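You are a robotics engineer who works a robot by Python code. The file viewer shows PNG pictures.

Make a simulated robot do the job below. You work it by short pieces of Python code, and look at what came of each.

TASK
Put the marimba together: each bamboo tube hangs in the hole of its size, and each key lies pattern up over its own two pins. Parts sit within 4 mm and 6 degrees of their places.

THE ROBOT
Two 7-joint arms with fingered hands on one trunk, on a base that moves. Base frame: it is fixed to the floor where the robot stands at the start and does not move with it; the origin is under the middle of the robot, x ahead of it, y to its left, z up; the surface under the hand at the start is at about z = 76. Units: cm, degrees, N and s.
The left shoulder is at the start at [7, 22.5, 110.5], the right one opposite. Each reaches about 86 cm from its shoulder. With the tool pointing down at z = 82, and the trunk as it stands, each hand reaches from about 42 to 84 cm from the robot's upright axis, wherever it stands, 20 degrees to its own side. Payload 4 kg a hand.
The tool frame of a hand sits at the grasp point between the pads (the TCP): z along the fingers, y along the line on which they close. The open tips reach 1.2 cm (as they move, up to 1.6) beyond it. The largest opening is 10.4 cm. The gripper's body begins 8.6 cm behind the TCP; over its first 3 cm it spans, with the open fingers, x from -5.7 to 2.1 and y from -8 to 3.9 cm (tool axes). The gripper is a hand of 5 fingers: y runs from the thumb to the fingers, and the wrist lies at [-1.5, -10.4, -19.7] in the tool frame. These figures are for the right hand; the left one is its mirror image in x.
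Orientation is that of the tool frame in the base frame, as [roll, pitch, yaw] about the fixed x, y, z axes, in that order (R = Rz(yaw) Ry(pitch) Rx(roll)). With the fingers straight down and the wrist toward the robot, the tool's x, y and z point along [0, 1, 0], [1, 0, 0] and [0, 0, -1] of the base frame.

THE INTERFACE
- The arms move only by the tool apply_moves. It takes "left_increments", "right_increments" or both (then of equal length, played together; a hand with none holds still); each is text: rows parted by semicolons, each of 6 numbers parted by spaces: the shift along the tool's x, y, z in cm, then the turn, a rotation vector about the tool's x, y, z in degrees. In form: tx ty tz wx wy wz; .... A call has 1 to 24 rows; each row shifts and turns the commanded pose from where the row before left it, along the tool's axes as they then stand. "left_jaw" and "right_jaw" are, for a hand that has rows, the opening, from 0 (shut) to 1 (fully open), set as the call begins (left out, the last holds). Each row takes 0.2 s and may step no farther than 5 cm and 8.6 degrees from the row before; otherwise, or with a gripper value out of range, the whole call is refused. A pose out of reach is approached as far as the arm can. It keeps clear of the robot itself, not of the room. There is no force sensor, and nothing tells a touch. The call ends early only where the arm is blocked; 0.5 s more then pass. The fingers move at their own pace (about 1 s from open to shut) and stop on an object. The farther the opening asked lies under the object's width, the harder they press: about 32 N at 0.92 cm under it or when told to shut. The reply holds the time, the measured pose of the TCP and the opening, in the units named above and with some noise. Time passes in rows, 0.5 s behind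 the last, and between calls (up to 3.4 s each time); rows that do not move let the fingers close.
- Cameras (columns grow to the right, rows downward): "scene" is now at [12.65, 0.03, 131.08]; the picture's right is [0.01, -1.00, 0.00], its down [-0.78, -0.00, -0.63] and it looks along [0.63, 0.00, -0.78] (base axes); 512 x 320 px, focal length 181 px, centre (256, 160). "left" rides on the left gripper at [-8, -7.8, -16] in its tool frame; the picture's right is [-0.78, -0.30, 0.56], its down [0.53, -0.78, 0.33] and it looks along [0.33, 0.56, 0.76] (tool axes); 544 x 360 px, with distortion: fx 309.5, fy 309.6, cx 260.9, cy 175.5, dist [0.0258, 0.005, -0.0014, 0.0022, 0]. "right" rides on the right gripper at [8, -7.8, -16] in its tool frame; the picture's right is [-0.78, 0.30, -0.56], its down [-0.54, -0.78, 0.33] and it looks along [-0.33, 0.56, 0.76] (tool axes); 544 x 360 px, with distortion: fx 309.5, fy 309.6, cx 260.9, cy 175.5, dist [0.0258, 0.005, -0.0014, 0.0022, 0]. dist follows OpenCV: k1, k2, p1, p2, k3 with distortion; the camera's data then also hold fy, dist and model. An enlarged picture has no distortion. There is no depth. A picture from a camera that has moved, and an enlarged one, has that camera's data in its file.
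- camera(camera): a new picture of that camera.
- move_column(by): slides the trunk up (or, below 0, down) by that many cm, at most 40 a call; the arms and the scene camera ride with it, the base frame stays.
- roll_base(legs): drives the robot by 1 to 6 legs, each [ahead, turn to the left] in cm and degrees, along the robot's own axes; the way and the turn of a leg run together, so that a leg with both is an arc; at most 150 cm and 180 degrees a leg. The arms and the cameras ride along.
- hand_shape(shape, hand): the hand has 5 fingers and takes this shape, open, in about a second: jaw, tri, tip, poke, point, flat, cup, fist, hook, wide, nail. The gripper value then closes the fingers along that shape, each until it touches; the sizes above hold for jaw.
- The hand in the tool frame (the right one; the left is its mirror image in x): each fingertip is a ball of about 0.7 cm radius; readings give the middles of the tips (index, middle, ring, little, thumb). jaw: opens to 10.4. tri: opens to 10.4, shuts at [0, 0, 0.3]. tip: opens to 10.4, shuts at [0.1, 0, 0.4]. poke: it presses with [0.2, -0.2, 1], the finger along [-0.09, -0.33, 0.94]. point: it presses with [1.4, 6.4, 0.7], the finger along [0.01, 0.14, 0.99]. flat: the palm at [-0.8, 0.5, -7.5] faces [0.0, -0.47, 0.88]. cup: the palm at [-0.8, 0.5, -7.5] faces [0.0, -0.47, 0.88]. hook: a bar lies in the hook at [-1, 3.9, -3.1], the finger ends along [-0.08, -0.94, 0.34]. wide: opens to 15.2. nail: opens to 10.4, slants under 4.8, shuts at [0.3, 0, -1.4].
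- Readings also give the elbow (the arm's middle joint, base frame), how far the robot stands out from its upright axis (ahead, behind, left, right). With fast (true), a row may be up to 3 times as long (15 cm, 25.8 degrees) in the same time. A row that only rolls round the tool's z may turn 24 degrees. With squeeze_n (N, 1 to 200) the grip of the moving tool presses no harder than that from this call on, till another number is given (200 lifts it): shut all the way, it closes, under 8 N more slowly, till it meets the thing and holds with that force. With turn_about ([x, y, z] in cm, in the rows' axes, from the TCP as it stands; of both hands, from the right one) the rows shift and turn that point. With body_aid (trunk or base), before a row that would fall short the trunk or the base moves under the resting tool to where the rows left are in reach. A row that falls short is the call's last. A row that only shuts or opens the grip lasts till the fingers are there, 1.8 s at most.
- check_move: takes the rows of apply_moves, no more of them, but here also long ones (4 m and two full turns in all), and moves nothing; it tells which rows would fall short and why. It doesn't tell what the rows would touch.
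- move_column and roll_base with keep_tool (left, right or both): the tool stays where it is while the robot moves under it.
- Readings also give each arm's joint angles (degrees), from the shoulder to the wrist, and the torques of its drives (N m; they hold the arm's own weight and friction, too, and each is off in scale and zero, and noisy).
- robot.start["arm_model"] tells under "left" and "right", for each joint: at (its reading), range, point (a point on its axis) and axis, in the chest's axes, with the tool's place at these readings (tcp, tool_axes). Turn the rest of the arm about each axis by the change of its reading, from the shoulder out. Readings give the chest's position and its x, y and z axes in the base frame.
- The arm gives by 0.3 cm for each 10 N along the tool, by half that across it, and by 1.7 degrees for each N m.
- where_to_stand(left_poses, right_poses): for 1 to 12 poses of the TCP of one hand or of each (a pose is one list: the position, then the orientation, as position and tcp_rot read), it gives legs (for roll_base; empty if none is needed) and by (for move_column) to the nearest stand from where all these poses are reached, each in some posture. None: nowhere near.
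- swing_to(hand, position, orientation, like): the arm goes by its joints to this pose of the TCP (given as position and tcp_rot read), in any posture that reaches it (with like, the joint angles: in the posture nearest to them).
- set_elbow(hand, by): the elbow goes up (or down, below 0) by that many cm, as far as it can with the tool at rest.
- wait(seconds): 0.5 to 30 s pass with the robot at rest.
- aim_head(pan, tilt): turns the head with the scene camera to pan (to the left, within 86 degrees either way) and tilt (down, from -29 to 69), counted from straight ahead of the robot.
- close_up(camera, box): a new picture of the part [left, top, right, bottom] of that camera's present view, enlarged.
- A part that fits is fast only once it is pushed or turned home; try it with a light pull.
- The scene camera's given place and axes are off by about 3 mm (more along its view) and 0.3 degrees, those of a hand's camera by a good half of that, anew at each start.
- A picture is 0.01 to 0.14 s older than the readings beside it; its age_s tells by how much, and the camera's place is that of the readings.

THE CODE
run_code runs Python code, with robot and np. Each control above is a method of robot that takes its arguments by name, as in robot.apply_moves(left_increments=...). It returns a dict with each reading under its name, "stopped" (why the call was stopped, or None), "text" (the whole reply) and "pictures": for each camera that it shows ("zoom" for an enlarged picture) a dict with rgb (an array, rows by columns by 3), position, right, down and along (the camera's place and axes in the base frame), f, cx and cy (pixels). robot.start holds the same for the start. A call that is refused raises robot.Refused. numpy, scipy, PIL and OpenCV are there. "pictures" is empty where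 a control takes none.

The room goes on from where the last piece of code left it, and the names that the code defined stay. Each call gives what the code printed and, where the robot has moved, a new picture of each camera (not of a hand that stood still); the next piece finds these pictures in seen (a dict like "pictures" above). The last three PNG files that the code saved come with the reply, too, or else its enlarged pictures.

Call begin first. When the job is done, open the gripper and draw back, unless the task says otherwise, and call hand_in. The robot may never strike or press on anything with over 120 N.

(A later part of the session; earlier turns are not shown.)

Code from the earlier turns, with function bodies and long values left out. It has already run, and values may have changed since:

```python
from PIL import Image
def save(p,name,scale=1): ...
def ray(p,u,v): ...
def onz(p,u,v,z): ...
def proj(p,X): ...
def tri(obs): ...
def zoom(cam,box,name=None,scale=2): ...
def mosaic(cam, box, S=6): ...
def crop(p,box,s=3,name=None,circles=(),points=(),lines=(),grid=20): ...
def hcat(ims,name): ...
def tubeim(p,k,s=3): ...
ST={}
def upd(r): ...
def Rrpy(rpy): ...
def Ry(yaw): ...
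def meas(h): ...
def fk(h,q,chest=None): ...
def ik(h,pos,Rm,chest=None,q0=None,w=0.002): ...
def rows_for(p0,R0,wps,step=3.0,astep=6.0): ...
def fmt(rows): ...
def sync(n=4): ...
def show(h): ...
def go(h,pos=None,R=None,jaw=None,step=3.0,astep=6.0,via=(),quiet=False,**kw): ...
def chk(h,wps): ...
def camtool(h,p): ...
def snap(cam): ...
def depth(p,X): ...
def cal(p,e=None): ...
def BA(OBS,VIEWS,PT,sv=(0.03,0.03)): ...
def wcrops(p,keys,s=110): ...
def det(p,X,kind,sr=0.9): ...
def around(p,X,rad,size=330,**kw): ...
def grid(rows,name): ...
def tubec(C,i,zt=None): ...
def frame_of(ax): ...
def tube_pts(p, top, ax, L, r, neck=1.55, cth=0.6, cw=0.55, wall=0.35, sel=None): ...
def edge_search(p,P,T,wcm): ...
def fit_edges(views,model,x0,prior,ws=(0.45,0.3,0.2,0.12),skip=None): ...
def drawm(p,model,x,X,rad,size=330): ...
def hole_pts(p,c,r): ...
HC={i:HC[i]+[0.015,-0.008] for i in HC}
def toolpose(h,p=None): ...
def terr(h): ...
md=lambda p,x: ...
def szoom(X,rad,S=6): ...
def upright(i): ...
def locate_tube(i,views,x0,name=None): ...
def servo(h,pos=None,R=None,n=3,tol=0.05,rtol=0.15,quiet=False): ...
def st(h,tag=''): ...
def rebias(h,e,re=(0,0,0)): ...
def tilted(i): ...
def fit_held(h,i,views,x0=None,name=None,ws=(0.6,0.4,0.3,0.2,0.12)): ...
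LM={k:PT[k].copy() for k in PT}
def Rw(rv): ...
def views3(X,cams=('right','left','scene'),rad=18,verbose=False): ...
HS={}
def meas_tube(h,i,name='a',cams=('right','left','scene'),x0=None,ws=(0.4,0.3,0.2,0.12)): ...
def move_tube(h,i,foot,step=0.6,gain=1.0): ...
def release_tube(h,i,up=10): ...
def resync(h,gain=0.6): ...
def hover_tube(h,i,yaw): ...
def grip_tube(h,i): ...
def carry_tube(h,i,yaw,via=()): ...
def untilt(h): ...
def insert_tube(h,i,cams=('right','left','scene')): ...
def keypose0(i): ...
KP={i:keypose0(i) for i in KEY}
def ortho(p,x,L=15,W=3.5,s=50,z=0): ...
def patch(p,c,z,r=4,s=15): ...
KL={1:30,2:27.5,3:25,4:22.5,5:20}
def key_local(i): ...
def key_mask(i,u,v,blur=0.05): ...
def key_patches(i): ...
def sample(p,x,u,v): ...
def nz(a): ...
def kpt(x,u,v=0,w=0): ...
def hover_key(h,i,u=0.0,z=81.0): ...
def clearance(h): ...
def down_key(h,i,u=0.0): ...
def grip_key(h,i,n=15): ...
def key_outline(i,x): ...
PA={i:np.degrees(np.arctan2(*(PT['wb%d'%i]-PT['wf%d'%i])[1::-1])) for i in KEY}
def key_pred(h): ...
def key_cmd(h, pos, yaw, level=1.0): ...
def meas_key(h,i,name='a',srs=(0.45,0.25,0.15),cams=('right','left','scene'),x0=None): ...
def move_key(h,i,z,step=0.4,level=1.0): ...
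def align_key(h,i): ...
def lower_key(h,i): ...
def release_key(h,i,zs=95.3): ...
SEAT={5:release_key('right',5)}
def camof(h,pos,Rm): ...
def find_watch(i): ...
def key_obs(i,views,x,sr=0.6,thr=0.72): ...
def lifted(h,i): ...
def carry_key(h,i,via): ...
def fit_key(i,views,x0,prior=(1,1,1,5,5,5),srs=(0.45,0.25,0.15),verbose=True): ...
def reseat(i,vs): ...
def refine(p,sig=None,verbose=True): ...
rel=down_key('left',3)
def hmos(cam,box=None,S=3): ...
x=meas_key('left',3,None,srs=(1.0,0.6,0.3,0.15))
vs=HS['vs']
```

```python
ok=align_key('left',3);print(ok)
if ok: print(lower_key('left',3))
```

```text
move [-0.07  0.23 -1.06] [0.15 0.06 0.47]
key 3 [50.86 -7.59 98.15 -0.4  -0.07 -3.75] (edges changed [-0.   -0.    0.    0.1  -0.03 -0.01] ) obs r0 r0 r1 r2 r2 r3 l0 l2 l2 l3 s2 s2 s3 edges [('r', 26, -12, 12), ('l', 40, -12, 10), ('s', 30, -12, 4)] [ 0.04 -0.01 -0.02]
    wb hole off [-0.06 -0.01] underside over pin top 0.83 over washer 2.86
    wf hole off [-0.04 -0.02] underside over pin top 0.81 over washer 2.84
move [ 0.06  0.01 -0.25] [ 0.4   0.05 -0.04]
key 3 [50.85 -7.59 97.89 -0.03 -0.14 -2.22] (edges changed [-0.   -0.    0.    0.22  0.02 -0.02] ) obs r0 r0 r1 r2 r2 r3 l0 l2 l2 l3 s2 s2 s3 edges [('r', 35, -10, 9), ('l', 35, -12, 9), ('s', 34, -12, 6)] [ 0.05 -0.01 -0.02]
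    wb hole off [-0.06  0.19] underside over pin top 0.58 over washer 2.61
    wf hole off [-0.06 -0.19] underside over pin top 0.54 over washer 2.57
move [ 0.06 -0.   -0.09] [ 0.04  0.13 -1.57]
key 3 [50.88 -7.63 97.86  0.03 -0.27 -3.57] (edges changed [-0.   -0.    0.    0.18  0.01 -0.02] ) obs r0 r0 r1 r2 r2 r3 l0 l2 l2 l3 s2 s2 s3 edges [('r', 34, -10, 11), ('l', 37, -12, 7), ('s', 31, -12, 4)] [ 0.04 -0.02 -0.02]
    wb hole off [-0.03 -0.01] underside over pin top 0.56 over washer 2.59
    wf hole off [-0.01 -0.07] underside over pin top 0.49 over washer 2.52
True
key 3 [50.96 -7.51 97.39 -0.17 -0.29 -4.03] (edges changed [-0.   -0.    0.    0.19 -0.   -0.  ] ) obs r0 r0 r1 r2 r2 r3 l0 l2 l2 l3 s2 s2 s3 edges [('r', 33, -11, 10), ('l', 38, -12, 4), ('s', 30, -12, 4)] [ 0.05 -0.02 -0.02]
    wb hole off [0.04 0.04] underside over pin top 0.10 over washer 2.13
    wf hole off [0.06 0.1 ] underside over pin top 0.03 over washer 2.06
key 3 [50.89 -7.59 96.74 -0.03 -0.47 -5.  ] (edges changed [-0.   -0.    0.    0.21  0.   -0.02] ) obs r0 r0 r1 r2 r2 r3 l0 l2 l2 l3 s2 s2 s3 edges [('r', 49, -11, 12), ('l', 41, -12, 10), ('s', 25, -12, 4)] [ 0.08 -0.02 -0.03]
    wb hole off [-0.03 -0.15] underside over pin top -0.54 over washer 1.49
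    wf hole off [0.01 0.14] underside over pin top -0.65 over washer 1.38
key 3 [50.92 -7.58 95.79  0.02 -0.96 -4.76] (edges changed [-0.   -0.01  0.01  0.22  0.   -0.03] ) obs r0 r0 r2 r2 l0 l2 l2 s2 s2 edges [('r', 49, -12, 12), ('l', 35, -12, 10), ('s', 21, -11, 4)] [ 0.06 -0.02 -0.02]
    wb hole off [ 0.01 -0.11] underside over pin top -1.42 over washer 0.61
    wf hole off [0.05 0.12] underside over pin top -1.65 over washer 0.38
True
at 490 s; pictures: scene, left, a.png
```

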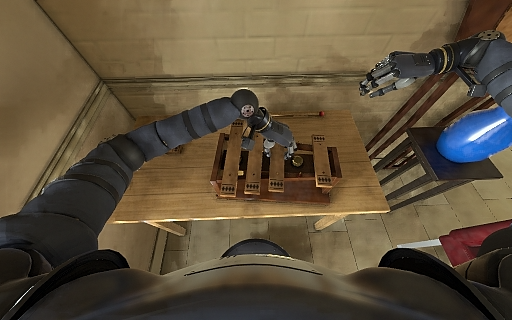

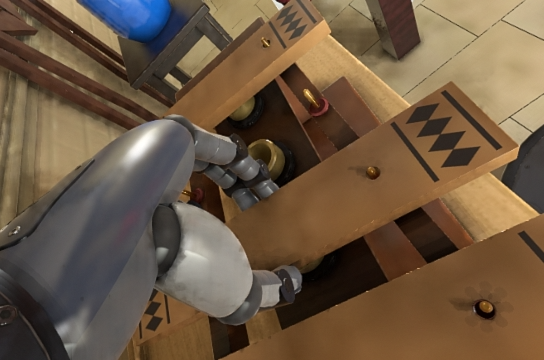

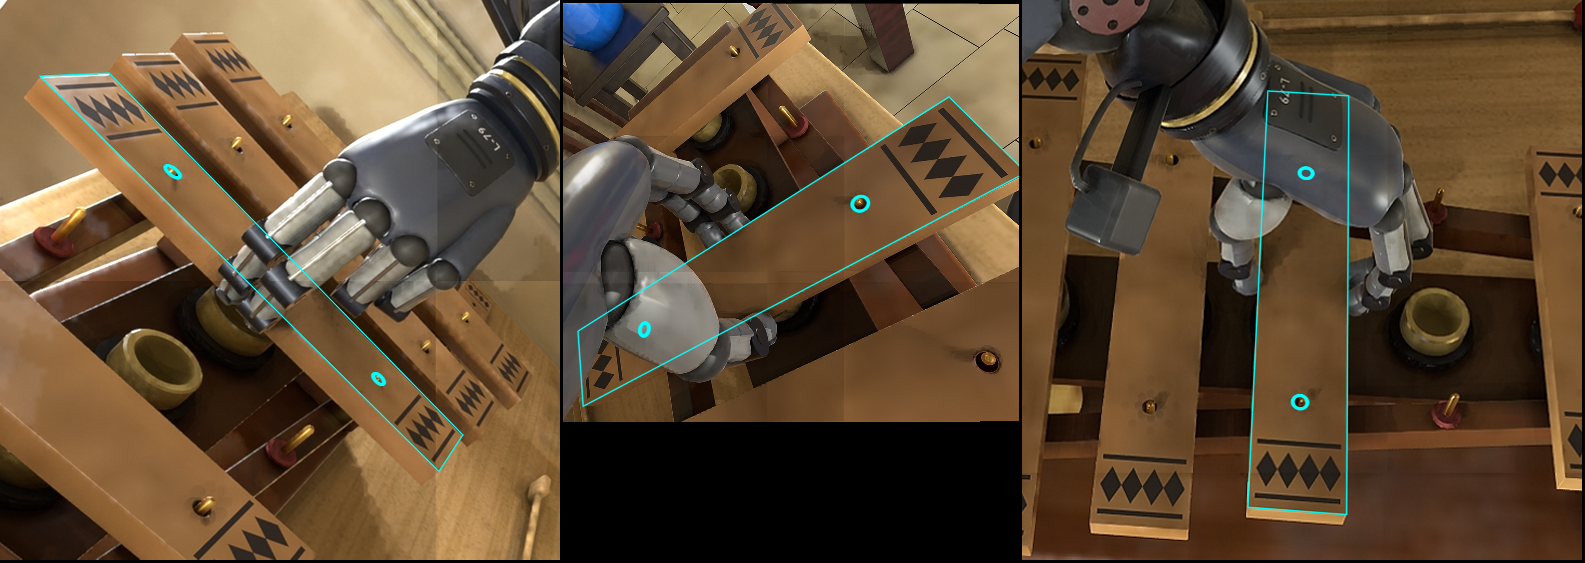

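```python
SEAT[3]=release_key('left',3,95.33);Image.open('a.png').save('c.png')
for k in('wf3','wb3'): LM.pop(k,None)
go('left',[56,12,106],25);upd(robot.wait(seconds=0.5))
vs=views3(np.r_[HC[3],95],rad=30,verbose=True)
for i in(1,2,3,5): reseat(i,vs)
go('left',[63,40,103],80);go('left',[66.1,46,93],91.4)
KP[4][2]=77.38
hover_key('left',4);print(ST['stands out'])
```

```text
key 3 [50.93 -7.6  95.41  0.03 -0.16 -4.63] (edges changed [-0.   -0.    0.01  0.05 -0.06 -0.01] ) obs r0 r0 r2 r2 l0 l2 l2 s2 s2 edges [('r', 32, -11, 10), ('l', 38, -12, 8), ('s', 36, -12, 4)] [ 0.03 -0.02 -0.02]
    wb hole off [-0.   -0.12] underside over pin top -1.90 over washer 0.13
    wf hole off [0.04 0.08] underside over pin top -1.94 over washer 0.09
5.54 [[-0.81, 3.35, 0.42], [0.9, 3.44, 0.44], [2.42, -0.73, -5.45], [3.66, -0.79, -6.17], [-0.09, -3.52, 0.31]]
released:
key 3 [50.93 -7.64 95.41  0.23 -0.2  -4.7 ] (edges changed [-0.    0.    0.    0.28 -0.04  0.05] ) obs r0 r0 r2 r2 l2 l2 s0 s0 s2 s2 edges [('r', 39, -11, 8), ('l', 41, -9, 8), ('s', 48, -12, 12)] [ 0.06 -0.02 -0.01]
    wb hole off [ 0.01 -0.16] underside over pin top -1.90 over washer 0.13
    wf hole off [0.05 0.06] underside over pin top -1.94 over washer 0.09
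left at [ 55.92  11.94 105.97] err [-0.08 -0.06 -0.03] rerr [ 0.14  0.18 -0.1 ] gap 5.54 elbow [35.09, 46.27, 118.06] q [61.9, 48.5, -58.2, 112.1, 81.9, -69.2, -8.7] chz 127.77
  refine right ['wf4', 'wb4', 'K5', 'K5', 'K1', 'K1', 'K1', 'K1', 'K2', 'K2', 'K2', 'K2', 'K3', 'K3', 'K3', 'K3'] [-0.    0.07 -0.02  0.07  0.07  0.03] rms 0.33
  refine left ['wb4', 'K1', 'K2', 'K2', 'K3', 'K3', 'K3'] [-0.02 -0.08  0.09  0.01 -0.03 -0.01] rms 0.22
  refine scene ['wf4', 'wb4', 'K5', 'K5', 'K5', 'K5', 'K1', 'K1', 'K1', 'K1', 'K2', 'K2', 'K2', 'K2', 'K3', 'K3', 'K3', 'K3'] [ 0.01 -0.01  0.01  0.    0.01 -0.01] rms 0.32
key 1 [52.    7.29 95.4   0.01 -0.17 -3.52] (edges changed [-0.   -0.    0.    0.01 -0.02  0.01] ) obs r0 r0 r2 r2 l0 s0 s0 s2 s2 edges [('r', 53, -14, 12), ('l', 52, -10, 14), ('s', 50, -14, 14)] [ 0.05 -0.04  0.05]
key 2 [51.53 -0.25 95.4   0.01 -0.15 -4.55] (edges changed [-0.    0.    0.    0.01 -0.01 -0.01] ) obs r0 r0 r2 r2 l0 l0 s0 s0 s2 s2 edges [('r', 58, -13, 10), ('l', 46, -12, 7), ('s', 49, -13, 13)] [ 0.12 -0.05  0.04]
key 3 [50.94 -7.64 95.41  0.01 -0.17 -4.75] (edges changed [-0.    0.    0.    0.01 -0.05 -0.01] ) obs r0 r0 r2 r2 l0 l0 l2 s0 s0 s2 s2 edges [('r', 38, -12, 8), ('l', 42, -8, 12), ('s', 41, -12, 11)] [ 0.08 -0.03 -0.01]
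key 5 [ 49.95 -22.44  95.42  -0.     0.07 175.71] (edges changed [-0.   -0.    0.   -0.    0.02 -0.  ] ) obs r2 r2 s0 s0 s2 s2 edges [('r', 39, -10, 6), ('s', 30, -6, 7)] [-0.05  0.04]
left at [ 63.05  40.03 102.87] err [ 0.05  0.03 -0.13] rerr [-0.3   0.05 -0.3 ] gap 5.54 elbow [23.61, 53.51, 121.71] q [51.9, 72.5, -52.4, 98.8, 71.1, -56.4, 14.7] chz 127.83
left at [66.1  45.77 92.74] err [ 0.   -0.23 -0.26] rerr [-0.31  0.29 -0.2 ] gap 5.54 elbow [25.31, 51.9, 118.42] q [47.0, 66.1, -57.2, 82.1, 63.9, -45.1, 19.0] chz 127.65
left at [66.07 46.03 84.93] err [-0.01  0.05 -0.07] rerr [-0.21  0.3  -0.28] gap 6.77 elbow [26.29, 50.52, 114.87] q [41.2, 60.2, -58.6, 73.1, 61.5, -36.0, 17.0] chz 127.65
  resync left [-0.12 -0.01 -0.17] [-0.25  0.28 -0.3 ]
key 4 [66.02 45.95 77.47  0.07 -0.04 91.43] (edges changed [-0.   -0.01  0.02  0.01  0.06  0.09] ) obs l2 l2 s0 s0 s1 s2 s2 s3 edges [('l', 39, -11, 4), ('s', 20, -9, 10)] [ 0.1  -0.02]
moved by [-0.06 -0.03  0.09  0.   -0.   -0.04]
key 4 [65.93 46.   77.44  0.08 -0.04 91.47] (edges changed [ 0.    0.    0.   -0.   -0.   -0.01] ) obs l2 l2 l3 edges [('l', 39, -11, 4)] [-0.01]
tcp read [ 0.11  0.   -0.06] hand-only [-0.09  0.05 -0.04  0.01 -0.    0.03]
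[66.4, 27.0, 56.2, 57.7]
at 507 s; pictures: scene, left, c.png, a.png
```

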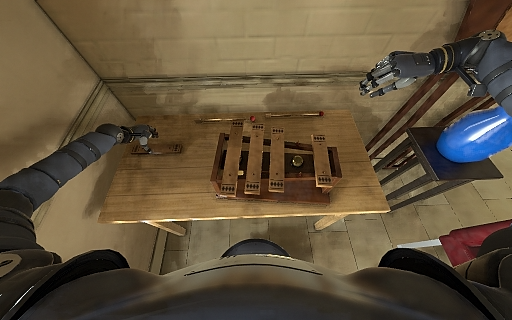

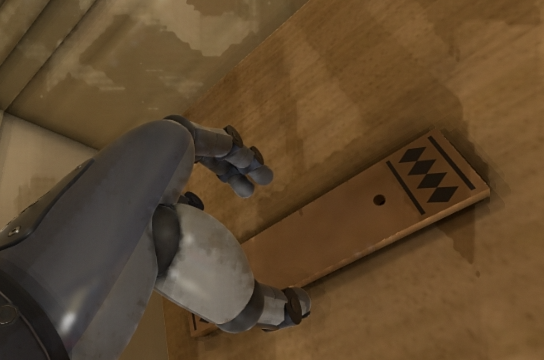

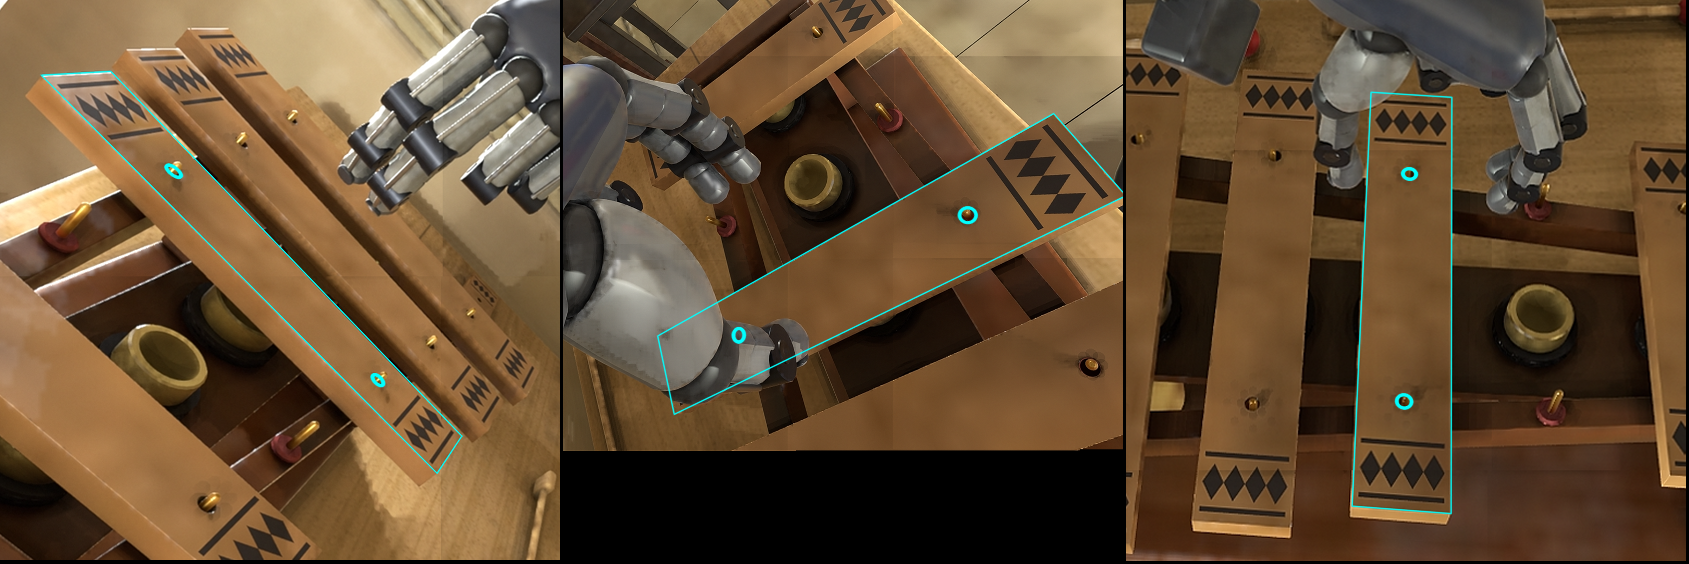

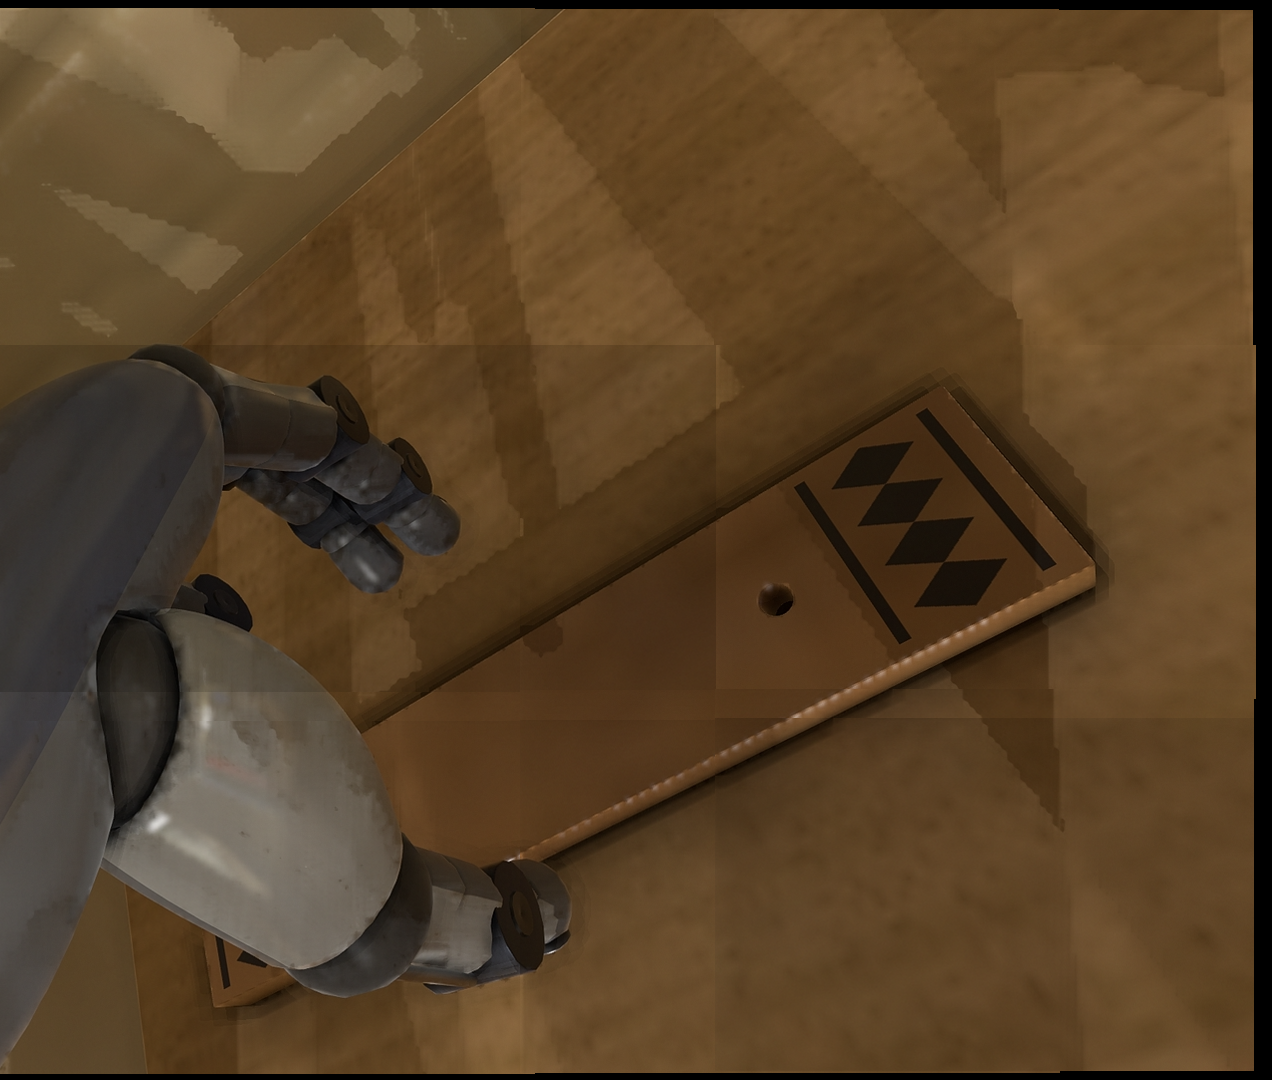

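```python
KP[4][2]=77.4;KP[4][3:5]=0;HS['grip'][2]=77.42;HS['grip'][0]+=0.08
rel=down_key('left',4)
assert abs(rel[0])<0.3 and abs(rel[1])<0.45 and -0.45<rel[2]<-0.05
grip_key('left',4,18);x=lifted('left',4);Image.open('a.png').save('b.png')
assert abs(x[2]-80.35)<0.5
go('right',[62,-38,113])
carry_key('left',4,[([58,22,103.5],40)])
x=meas_key('left',4,srs=(1.0,0.6,0.3,0.15))
```

```text
grip [65.97 46.   77.22]
key 4 [66.   45.93 77.41 -0.    0.01 91.48] (edges changed [-0.    0.    0.01 -0.    0.    0.  ] ) obs l2 l2 l3 edges [('l', 39, -11, 9)] [-0.02]
tcp in key frame [ 0.06  0.04 -0.12] tcp [65.96 45.98 77.28] [65.92, 46.05, 77.29] [180.0, -0.2, 91.7]
forearm axis to nearest [(34.1, 0.69, array([42.6, 14.4, 93.5])), (34.9, 1.0, array([62.1, 13.1, 93.5]))] elbow [ 27.9   47.58 111.16] wrist [55.53 47.2  96.96]
[[-0.81, 2.72, 0.42], [0.9, 2.85, 0.32], [2.5, -0.65, -5.95], [3.59, -0.78, -6.65], [0.01, -2.65, 0.27]]
left at [66.03 46.04 80.28] err [0.06 0.04 0.06] rerr [0.2  0.01 0.27] gap 3.97 elbow [27.18, 48.48, 112.99] q [39.3, 55.8, -60.7, 66.2, 60.1, -30.0, 16.5] chz 127.7
[[-0.81, 2.72, 0.42], [0.9, 2.85, 0.32], [2.47, -0.38, -6.66], [3.64, -0.44, -7.04], [0.01, -2.65, 0.27]]
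  no landmarks for left
  no landmarks for scene
key 4 [66.06 45.99 80.4  -0.04 -0.12 91.73] (edges changed [ 0.   -0.    0.   -0.12  0.   -0.01] ) obs l0 l2 l2 s0 s1 s2 s2 s3 edges [('l', 26, -11, 6), ('s', 26, -11, 10)] [-0.02 -0.  ]
right at [ 62.08 -38.03 113.11] err [ 0.08 -0.03  0.11] rerr [ 0.03 -0.08 -0.12] gap 3.19 elbow [31.28, -50.18, 124.39] q [75.9, 61.2, -69.7, 54.7, 146.8, -95.0, -103.3] chz 127.7
every row is in reach
left fingertips at the last pose, as now bent (base frame): [[49.4, -17.6, 94.7], [51.2, -17.8, 94.7], [53.0, -14.7, 101.7], [54.2, -14.7, 102.2], [50.7, -12.2, 94.8]]
left at [ 50.43 -14.92 103.14] err [-0.04 -0.01  0.02] rerr [ 0.08  0.04 -0.13] gap 3.94 elbow [44.53, 24.63, 115.5] q [66.8, 6.7, -71.0, 91.5, 77.0, -70.0, -16.9] chz 127.9
left at [ 50.52 -14.82  99.34] err [0.05 0.09 0.02] rerr [0.19 0.13 0.07] gap 3.89 elbow [43.46, 24.18, 113.48] q [63.2, 7.0, -73.0, 89.9, 74.6, -66.9, -19.3] chz 127.9
forearm axis to nearest [(20.9, 0.41, array([43.62,  7.78, 95.93])), (21.8, 0.19, array([42.6, 14.4, 93.5]))] elbow [ 43.64  24.67 113.57] wrist [ 52.76  -4.5  119.12]
key 4 [ 50.41 -14.98  99.41   0.59  -0.27  -4.86] (edges changed [-0.   -0.01  0.01  0.17 -0.05 -0.09] ) obs r0 r0 r1 r2 r2 r3 l0 l2 l2 l3 s2 s2 s3 edges [('r', 24, -9, 8), ('l', 33, -11, 9), ('s', 28, -10, 4)] [ 0.07 -0.02 -0.03]
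    wb hole off [-0.04 -0.1 ] underside over pin top 2.11 over washer 4.14
    wf hole off [-0.    0.14] underside over pin top 2.05 over washer 4.08
at 526 s; pictures: scene, right, left, b.png, a.png
```

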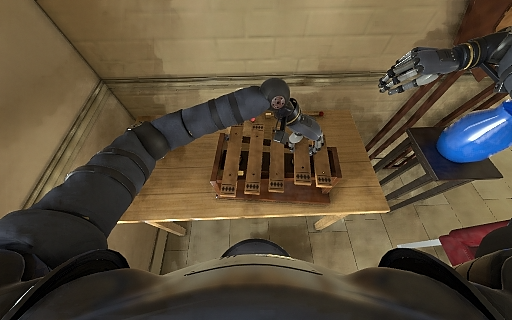

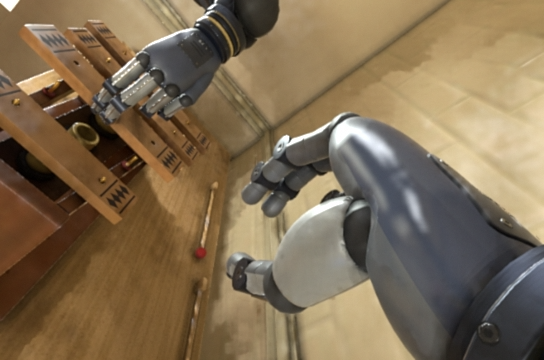

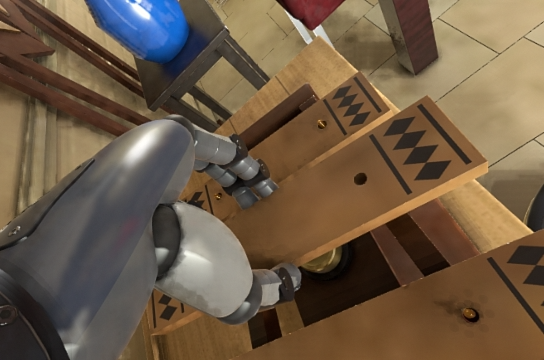

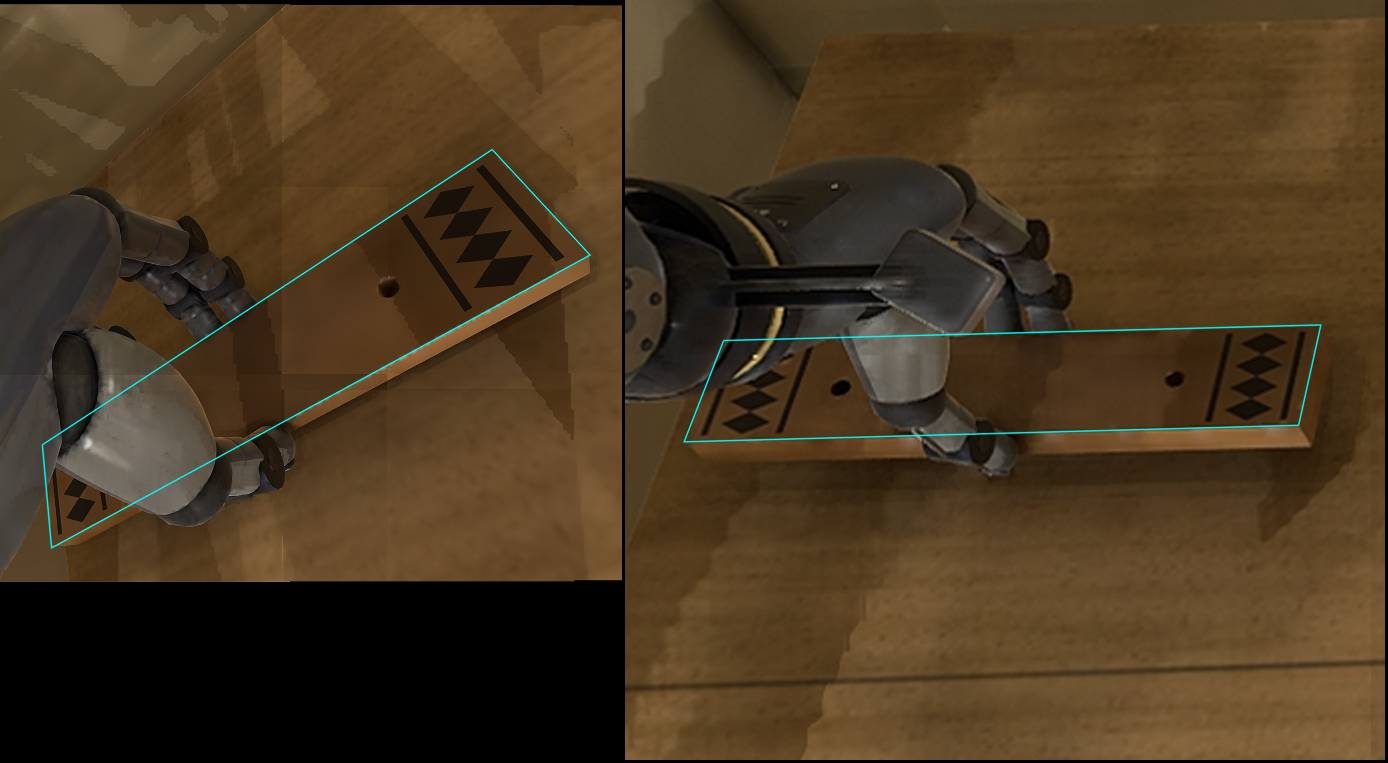

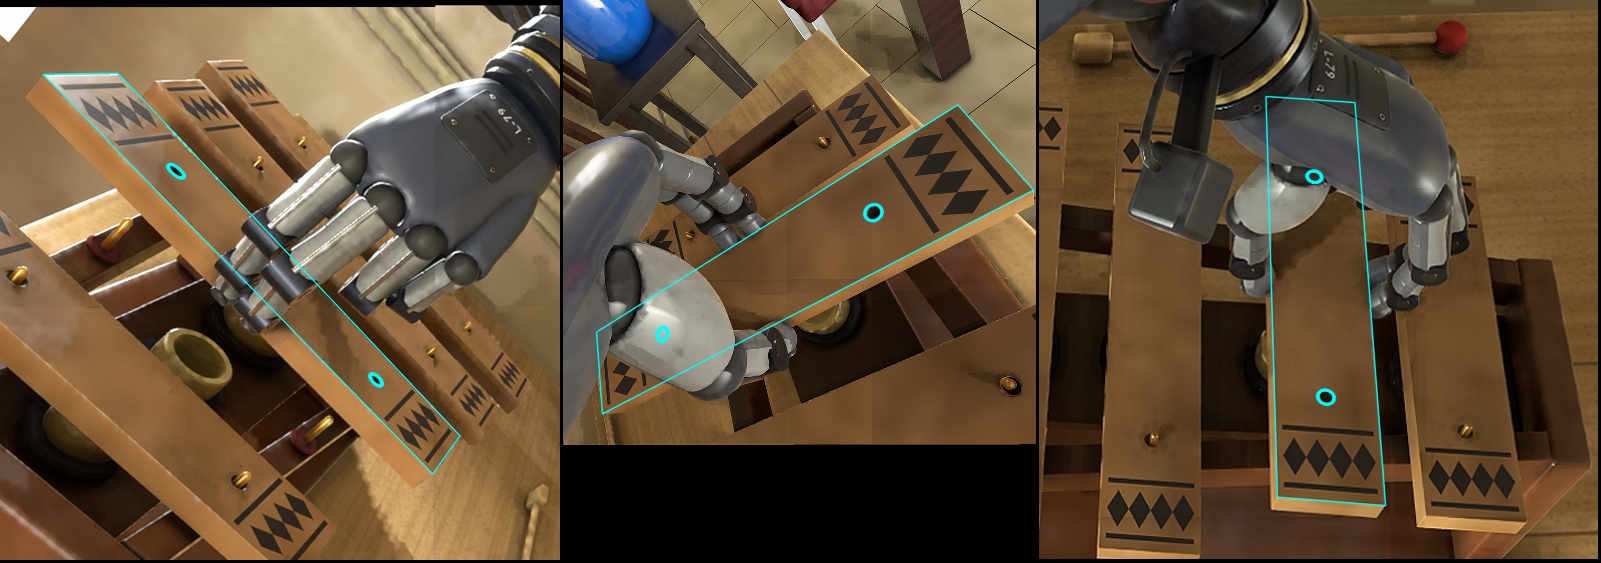

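```python
ok=align_key('left',4);print(ok)
if ok: print(lower_key('left',4))
```

```text
move [ 0.03 -0.01 -1.31] [-0.57  0.32  1.08]
key 4 [ 50.42 -14.98  98.13  -0.    -0.58  -2.64] (edges changed [-0.   -0.01  0.01  0.21 -0.04 -0.05] ) obs r0 r0 r1 r2 r2 r3 l2 l2 l3 s2 s2 s3 edges [('r', 23, -10, 10), ('l', 25, -11, 9), ('s', 30, -11, 10)] [ 0.06 -0.01 -0.05]
    wb hole off [-0.    0.13] underside over pin top 0.87 over washer 2.90
    wf hole off [ 0.01 -0.12] underside over pin top 0.74 over washer 2.77
move [ 0.01 -0.01 -0.23] [ 0.03  0.58 -1.14]
key 4 [ 50.43 -15.01  97.88  -0.09  -0.02  -3.6 ] (edges changed [-0.   -0.    0.    0.14  0.01 -0.03] ) obs r0 r0 r1 r2 r2 r3 l2 l2 l3 s2 s2 s3 edges [('r', 21, -10, 8), ('l', 30, -11, 10), ('s', 29, -11, 8)] [ 0.04 -0.01 -0.04]
    wb hole off [-0.01 -0.  ] underside over pin top 0.55 over washer 2.58
    wf hole off [ 0.   -0.04] underside over pin top 0.55 over washer 2.58
True
key 4 [ 50.5  -14.96  97.41   0.17  -0.07  -4.11] (edges changed [-0.   -0.02  0.02  0.03 -0.08 -0.16] ) obs r0 r0 r1 r2 r2 r3 l0 l2 l2 l3 s2 s2 s3 edges [('r', 29, -11, 10), ('l', 31, -11, 9), ('s', 28, -11, 10)] [ 0.04 -0.02 -0.03]
    wb hole off [0.05 0.  ] underside over pin top 0.09 over washer 2.12
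    wf hole off [0.08 0.07] underside over pin top 0.08 over washer 2.11
key 4 [ 50.45 -15.03  96.68   0.03  -0.12  -4.19] (edges changed [-0.   -0.01  0.01  0.23 -0.04 -0.03] ) obs r0 r0 r1 r2 r2 r3 l2 l2 l3 s2 s2 s3 edges [('r', 44, -11, 10), ('l', 31, -11, 8), ('s', 30, -11, 4)] [ 0.09 -0.01 -0.04]
    wb hole off [ 0.   -0.09] underside over pin top -0.64 over washer 1.39
    wf hole off [0.03 0.  ] underside over pin top -0.67 over washer 1.36
key 4 [ 50.45 -15.06  95.81   0.26  -0.02  -4.18] (edges changed [-0.   -0.01  0.01  0.19  0.02 -0.13] ) obs r0 r0 r2 r2 l0 l2 l2 s2 s2 edges [('r', 31, -10, 10), ('l', 30, -11, 8), ('s', 27, -11, 4)] [ 0.1  -0.02 -0.03]
    wb hole off [ 0.01 -0.11] underside over pin top -1.52 over washer 0.51
    wf hole off [ 0.03 -0.02] underside over pin top -1.53 over washer 0.50
True
at 533 s; pictures: scene, left, a.png
```

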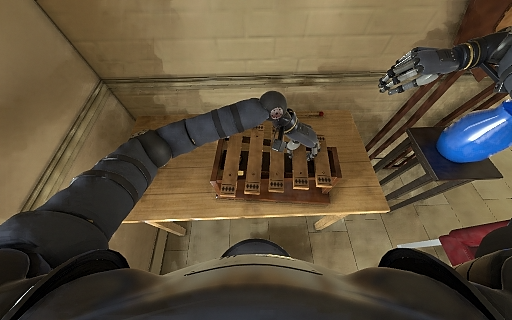

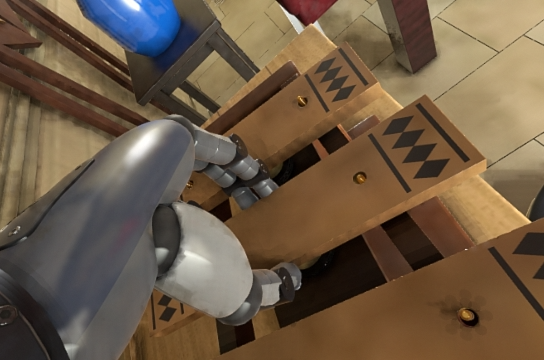

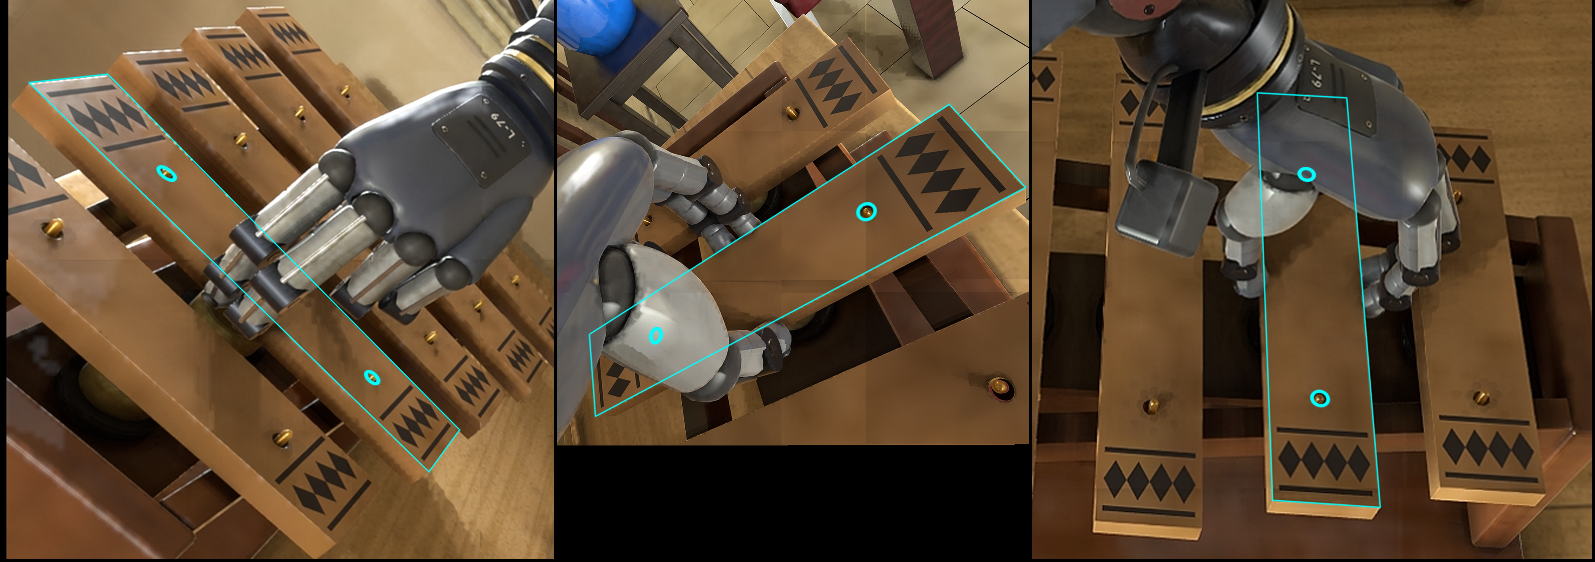

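```python
SEAT[4]=release_key('left',4,95.33)
for k in('wf4','wb4'): LM.pop(k,None)
```

```text
key 4 [ 50.46 -14.97  95.4    0.2   -0.15  -4.13] (edges changed [-0.   -0.01  0.01  0.05 -0.12 -0.06] ) obs r0 r0 r2 r2 l0 l2 l2 s2 s2 edges [('r', 22, -8, 8), ('l', 29, -11, 9), ('s', 29, -11, 4)] [ 0.05 -0.02 -0.04]
    wb hole off [ 0.02 -0.01] underside over pin top -1.91 over washer 0.12
    wf hole off [0.04 0.07] underside over pin top -1.95 over washer 0.08
5.52 [[-0.8, 3.49, 0.48], [0.88, 3.42, 0.39], [2.48, -0.62, -5.53], [3.55, -0.88, -6.22], [0.07, -3.6, 0.31]]
released:
key 4 [ 50.46 -14.97  95.42   0.18  -0.21  -4.47] (edges changed [-0.    0.    0.    0.3  -0.04  0.05] ) obs r0 r0 r2 r2 l2 l2 s0 s2 s2 edges [('r', 35, -10, 7), ('l', 42, -9, 8), ('s', 36, -11, 6)] [ 0.08 -0.01 -0.04]
    wb hole off [ 0.01 -0.05] underside over pin top -1.89 over washer 0.14
    wf hole off [0.04 0.1 ] underside over pin top -1.94 over washer 0.09
at 540 s; pictures: scene, left, a.png
```

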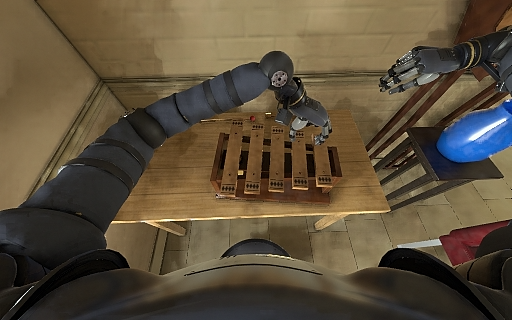

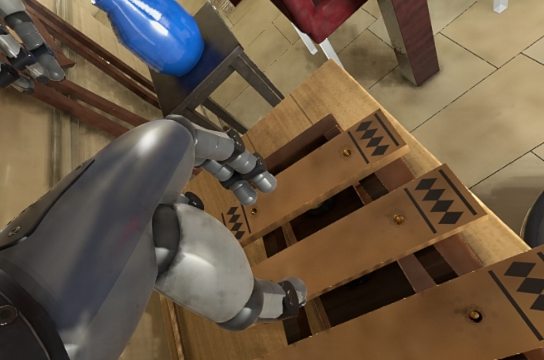

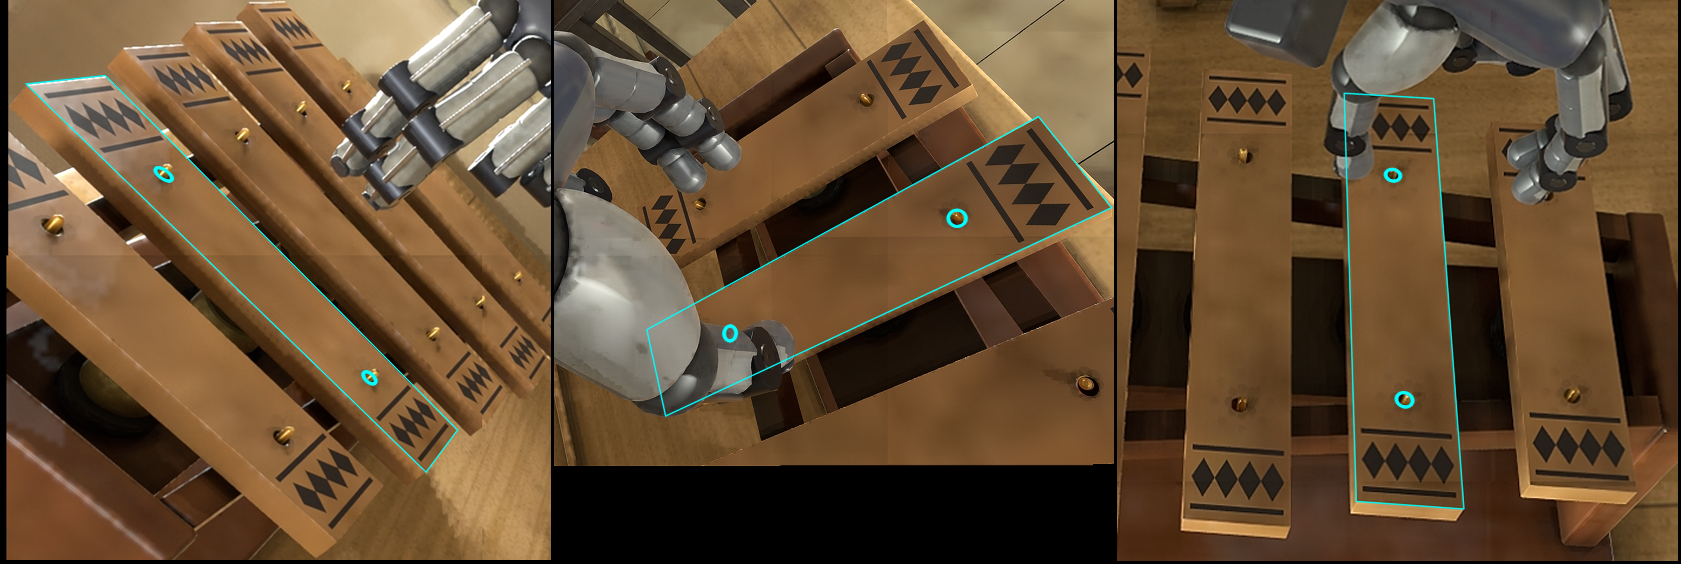

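```python
go('left',[52,-10,112],5,step=2.5);go('left',[56,16,116],30,jaw=1.0,squeeze_n=200)
go('right',[58,-34,118],150,jaw=1.0,squeeze_n=200)
vs=views3(np.r_[HC[3],95],rad=32,verbose=True)
for i in range(1,6):
    x,ob=fit_key(i,vs,SEAT[i],verbose=False);print('key',i,'centre off',x[:2]-HC[i],'top %.2f'%x[2],'roll/pitch',x[3:5],'yaw off %.2f'%((x[5]-PA[i]+90)%180-90),len(ob))
go('left',[56,32,128],70);go('right',[56,-32,128],115)
upd(robot.wait(seconds=1));M5=cal(hmos('scene',[95,100,395,225],6));save(M5,'a.png')
upd(robot.move_column(by=-20));upd(robot.aim_head(pan=-8,tilt=48));upd(robot.wait(seconds=2))
show('left');show('right')
M6=szoom(np.r_[HC[3],86],27,5);save(M6,'b.png')
```

```text
left at [ 51.97 -10.06 112.01] err [-0.03 -0.06  0.01] rerr [-0.11  0.09 -0.1 ] gap 5.53 elbow [45.47, 28.06, 119.58] q [74.1, 13.1, -63.8, 98.9, 80.6, -77.0, -5.3] chz 127.53
left at [ 56.05  15.94 116.02] err [ 0.05 -0.06  0.02] rerr [-0.26 -0.15 -0.3 ] gap 9.55 elbow [34.71, 47.24, 121.41] q [69.4, 51.5, -48.7, 112.1, 90.0, -80.4, -4.6] chz 127.87
right at [ 58.07 -33.97 118.04] err [0.07 0.03 0.04] rerr [-0.09  0.05 -0.4 ] gap 9.66 elbow [25.96, -53.29, 129.18] q [91.8, 72.2, -75.5, 94.7, 113.7, -76.2, -36.4] chz 128.36
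  refine right ['K5', 'K5', 'K1', 'K1', 'K2', 'K2', 'K3', 'K3', 'K4', 'K4'] [ 0.03 -0.04  0.07 -0.01  0.07  0.05] rms 0.29
  refine left ['K1', 'K1', 'K2', 'K2', 'K3', 'K3', 'K3', 'K3', 'K4', 'K4', 'K4'] [ 0.05  0.01 -0.05  0.05  0.05 -0.  ] rms 0.23
  refine scene ['K5', 'K5', 'K5', 'K5', 'K1', 'K1', 'K1', 'K1', 'K2', 'K2', 'K2', 'K2', 'K3', 'K3', 'K3', 'K3', 'K4', 'K4', 'K4', 'K4'] [ 0.01 -0.    0.02  0.    0.   -0.  ] rms 0.30
key 1 centre off [0.09 0.07] top 95.41 roll/pitch [-0.15 -0.15] yaw off 0.27 8
key 2 centre off [ 0.1  -0.05] top 95.45 roll/pitch [ 0.1 -0. ] yaw off -0.74 8
key 3 centre off [ 0.   -0.03] top 95.43 roll/pitch [-0.   -0.18] yaw off -0.98 10
key 4 centre off [0.01 0.04] top 95.43 roll/pitch [-0.15 -0.05] yaw off -0.73 9
key 5 centre off [-0.03 -0.05] top 95.45 roll/pitch [-0.03  0.06] yaw off -0.57 6
left at [ 55.97  31.96 128.03] err [-0.03 -0.04  0.03] rerr [-0.16 -0.15  0.1 ] gap 9.55 elbow [28.98, 52.05, 127.32] q [82.3, 65.6, -41.1, 107.5, 86.6, -95.9, 18.9] chz 127.62
right at [ 56.13 -32.01 128.04] err [ 0.13 -0.01  0.04] rerr [ 0.08 -0.18 -0.2 ] gap 9.66 elbow [25.73, -53.16, 131.29] q [104.7, 71.1, -70.0, 106.0, 96.5, -84.8, 13.1] chz 127.62
left pos [56.1, 32.02, 108.04] rot [179.9, -0.1, 69.9] gap 9.55 elbow [28.76, 52.24, 107.34] q [83.3, 65.8, -42.3, 107.5, 86.9, -95.6, 18.6] chest [6.95, -0.05, 107.54]
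right pos [56.1, -31.84, 108.02] rot [179.8, 0.0, 114.9] gap 9.66 elbow [25.58, -53.06, 111.61] q [106.3, 71.3, -72.0, 106.1, 96.9, -84.1, 13.1] chest [6.95, -0.05, 107.54]
at 602 s; pictures: scene, right, left, a.png, b.png
```

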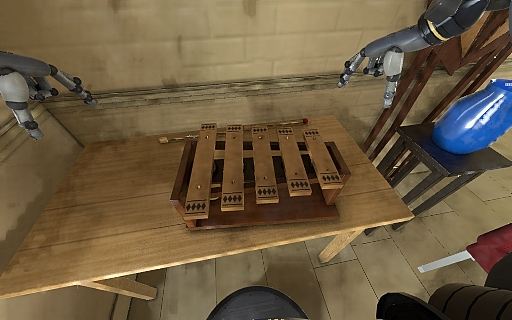

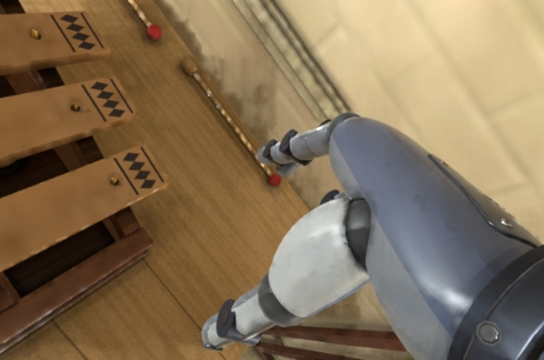

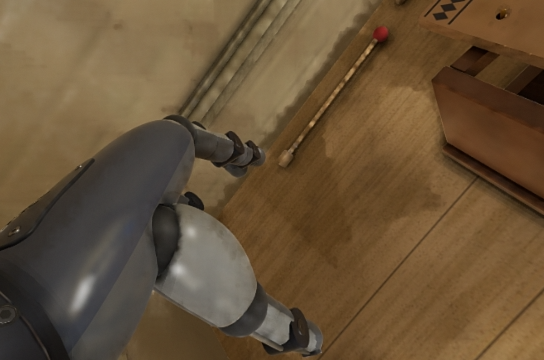

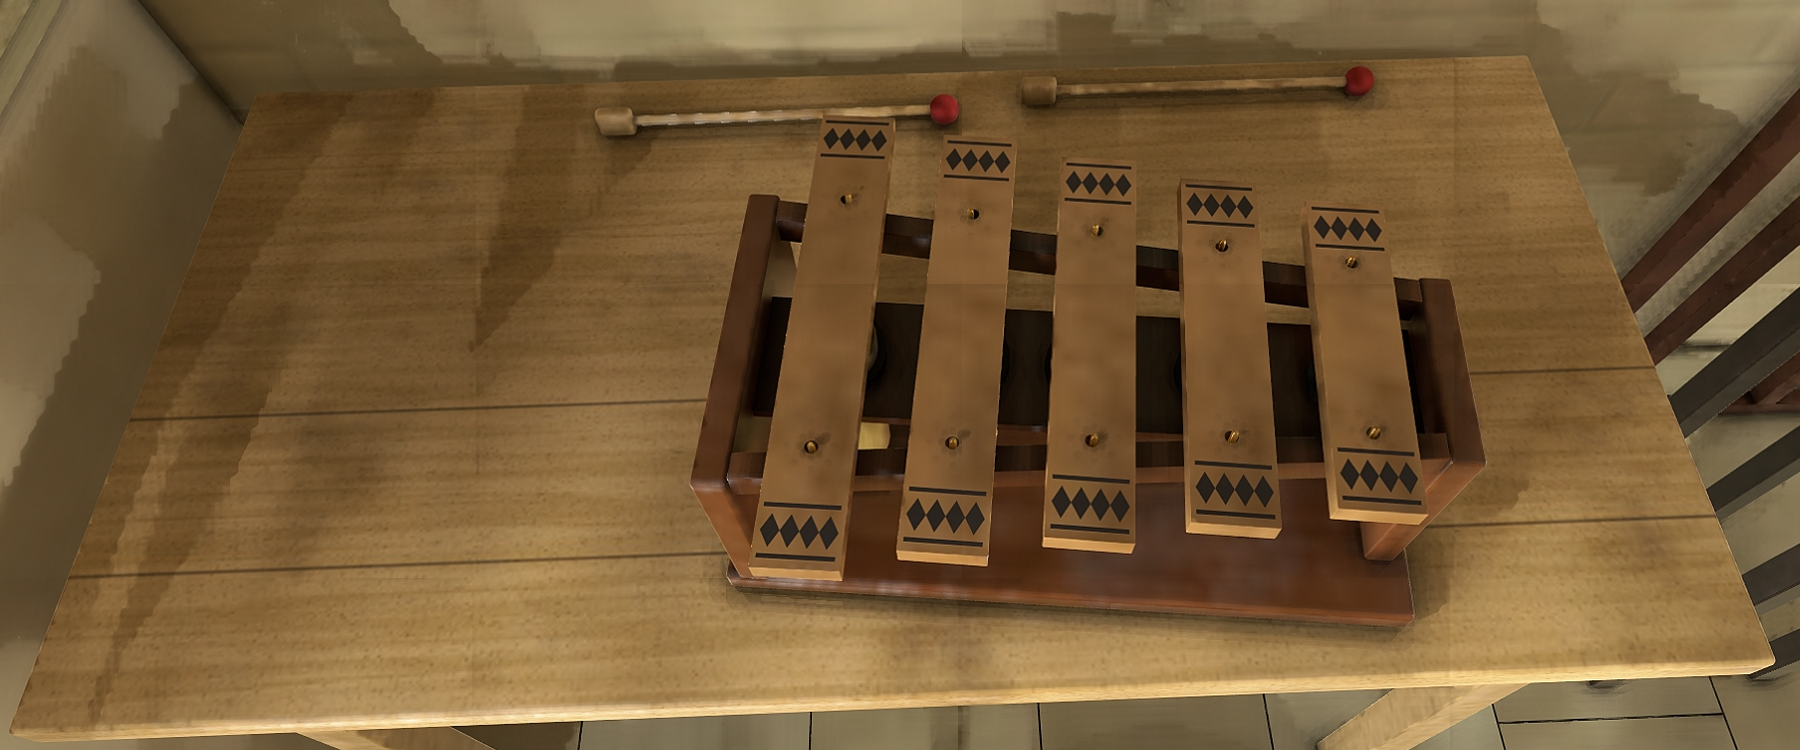

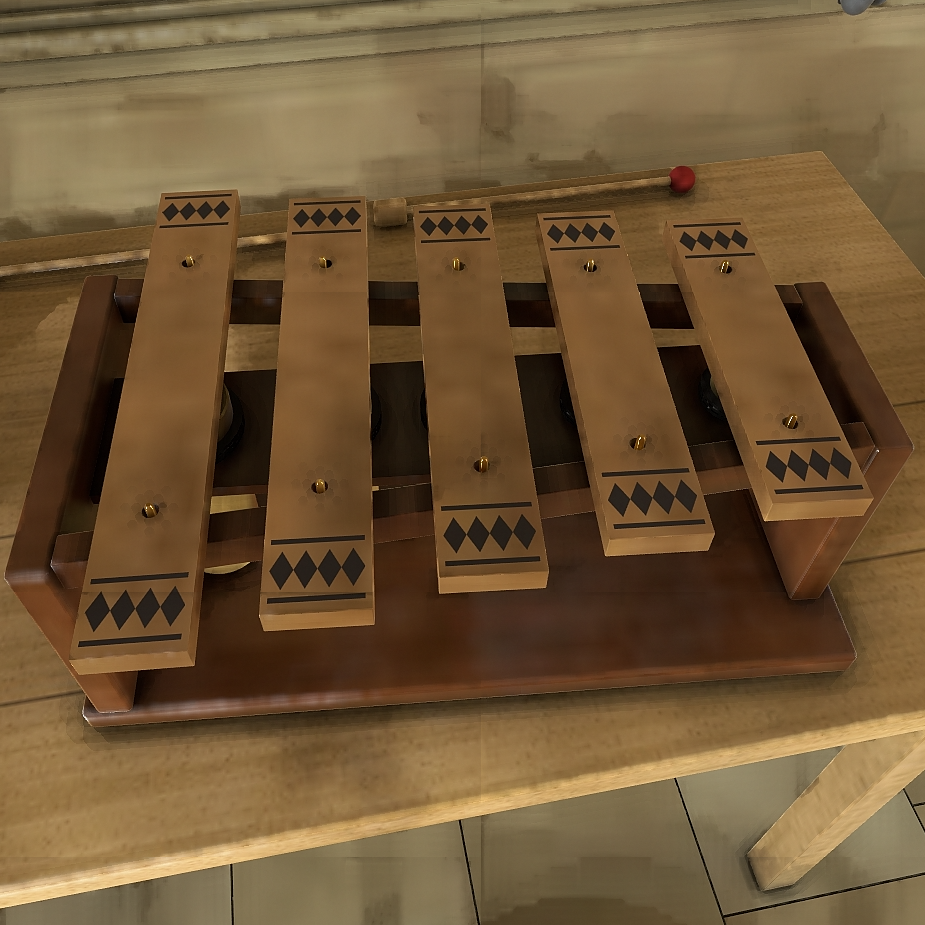

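```python
upd(robot.move_column(by=14));upd(robot.aim_head(pan=0,tilt=56));upd(robot.wait(seconds=3))
M7=szoom(np.r_[HC[3],92],30,5);save(M7,'a.png')
for i in range(1,6):
    x,ob=fit_key(i,[M7],SEAT[i],prior=(1,1,.1,1,1,3),verbose=False);print('key',i,'centre off',x[:2]-HC[i],'top %.2f'%x[2],'yaw off %.2f'%((x[5]-PA[i]+90)%180-90),len(ob))
show('left');show('right')
```

```text
key 1 centre off [0.06 0.09] top 95.41 yaw off 0.27 4
key 2 centre off [ 0.08 -0.04] top 95.41 yaw off -0.76 4
key 3 centre off [-0.02 -0.03] top 95.41 yaw off -0.94 4
key 4 centre off [-0.02  0.03] top 95.41 yaw off -0.69 5
key 5 centre off [-0.05 -0.05] top 95.42 yaw off -0.53 4
left pos [56.09, 31.87, 121.98] rot [179.9, -0.1, 69.9] gap 9.55 elbow [28.78, 51.84, 121.28] q [83.2, 65.6, -42.1, 107.6, 86.8, -95.8, 18.7] chest [7.07, 0.08, 121.45]
right pos [56.12, -31.83, 122.08] rot [179.9, 0.0, 114.9] gap 9.66 elbow [25.77, -53.55, 125.68] q [106.5, 71.3, -72.1, 106.0, 97.0, -84.1, 13.1] chest [7.07, 0.08, 121.45]
at 616 s; pictures: scene, right, left, a.png
```

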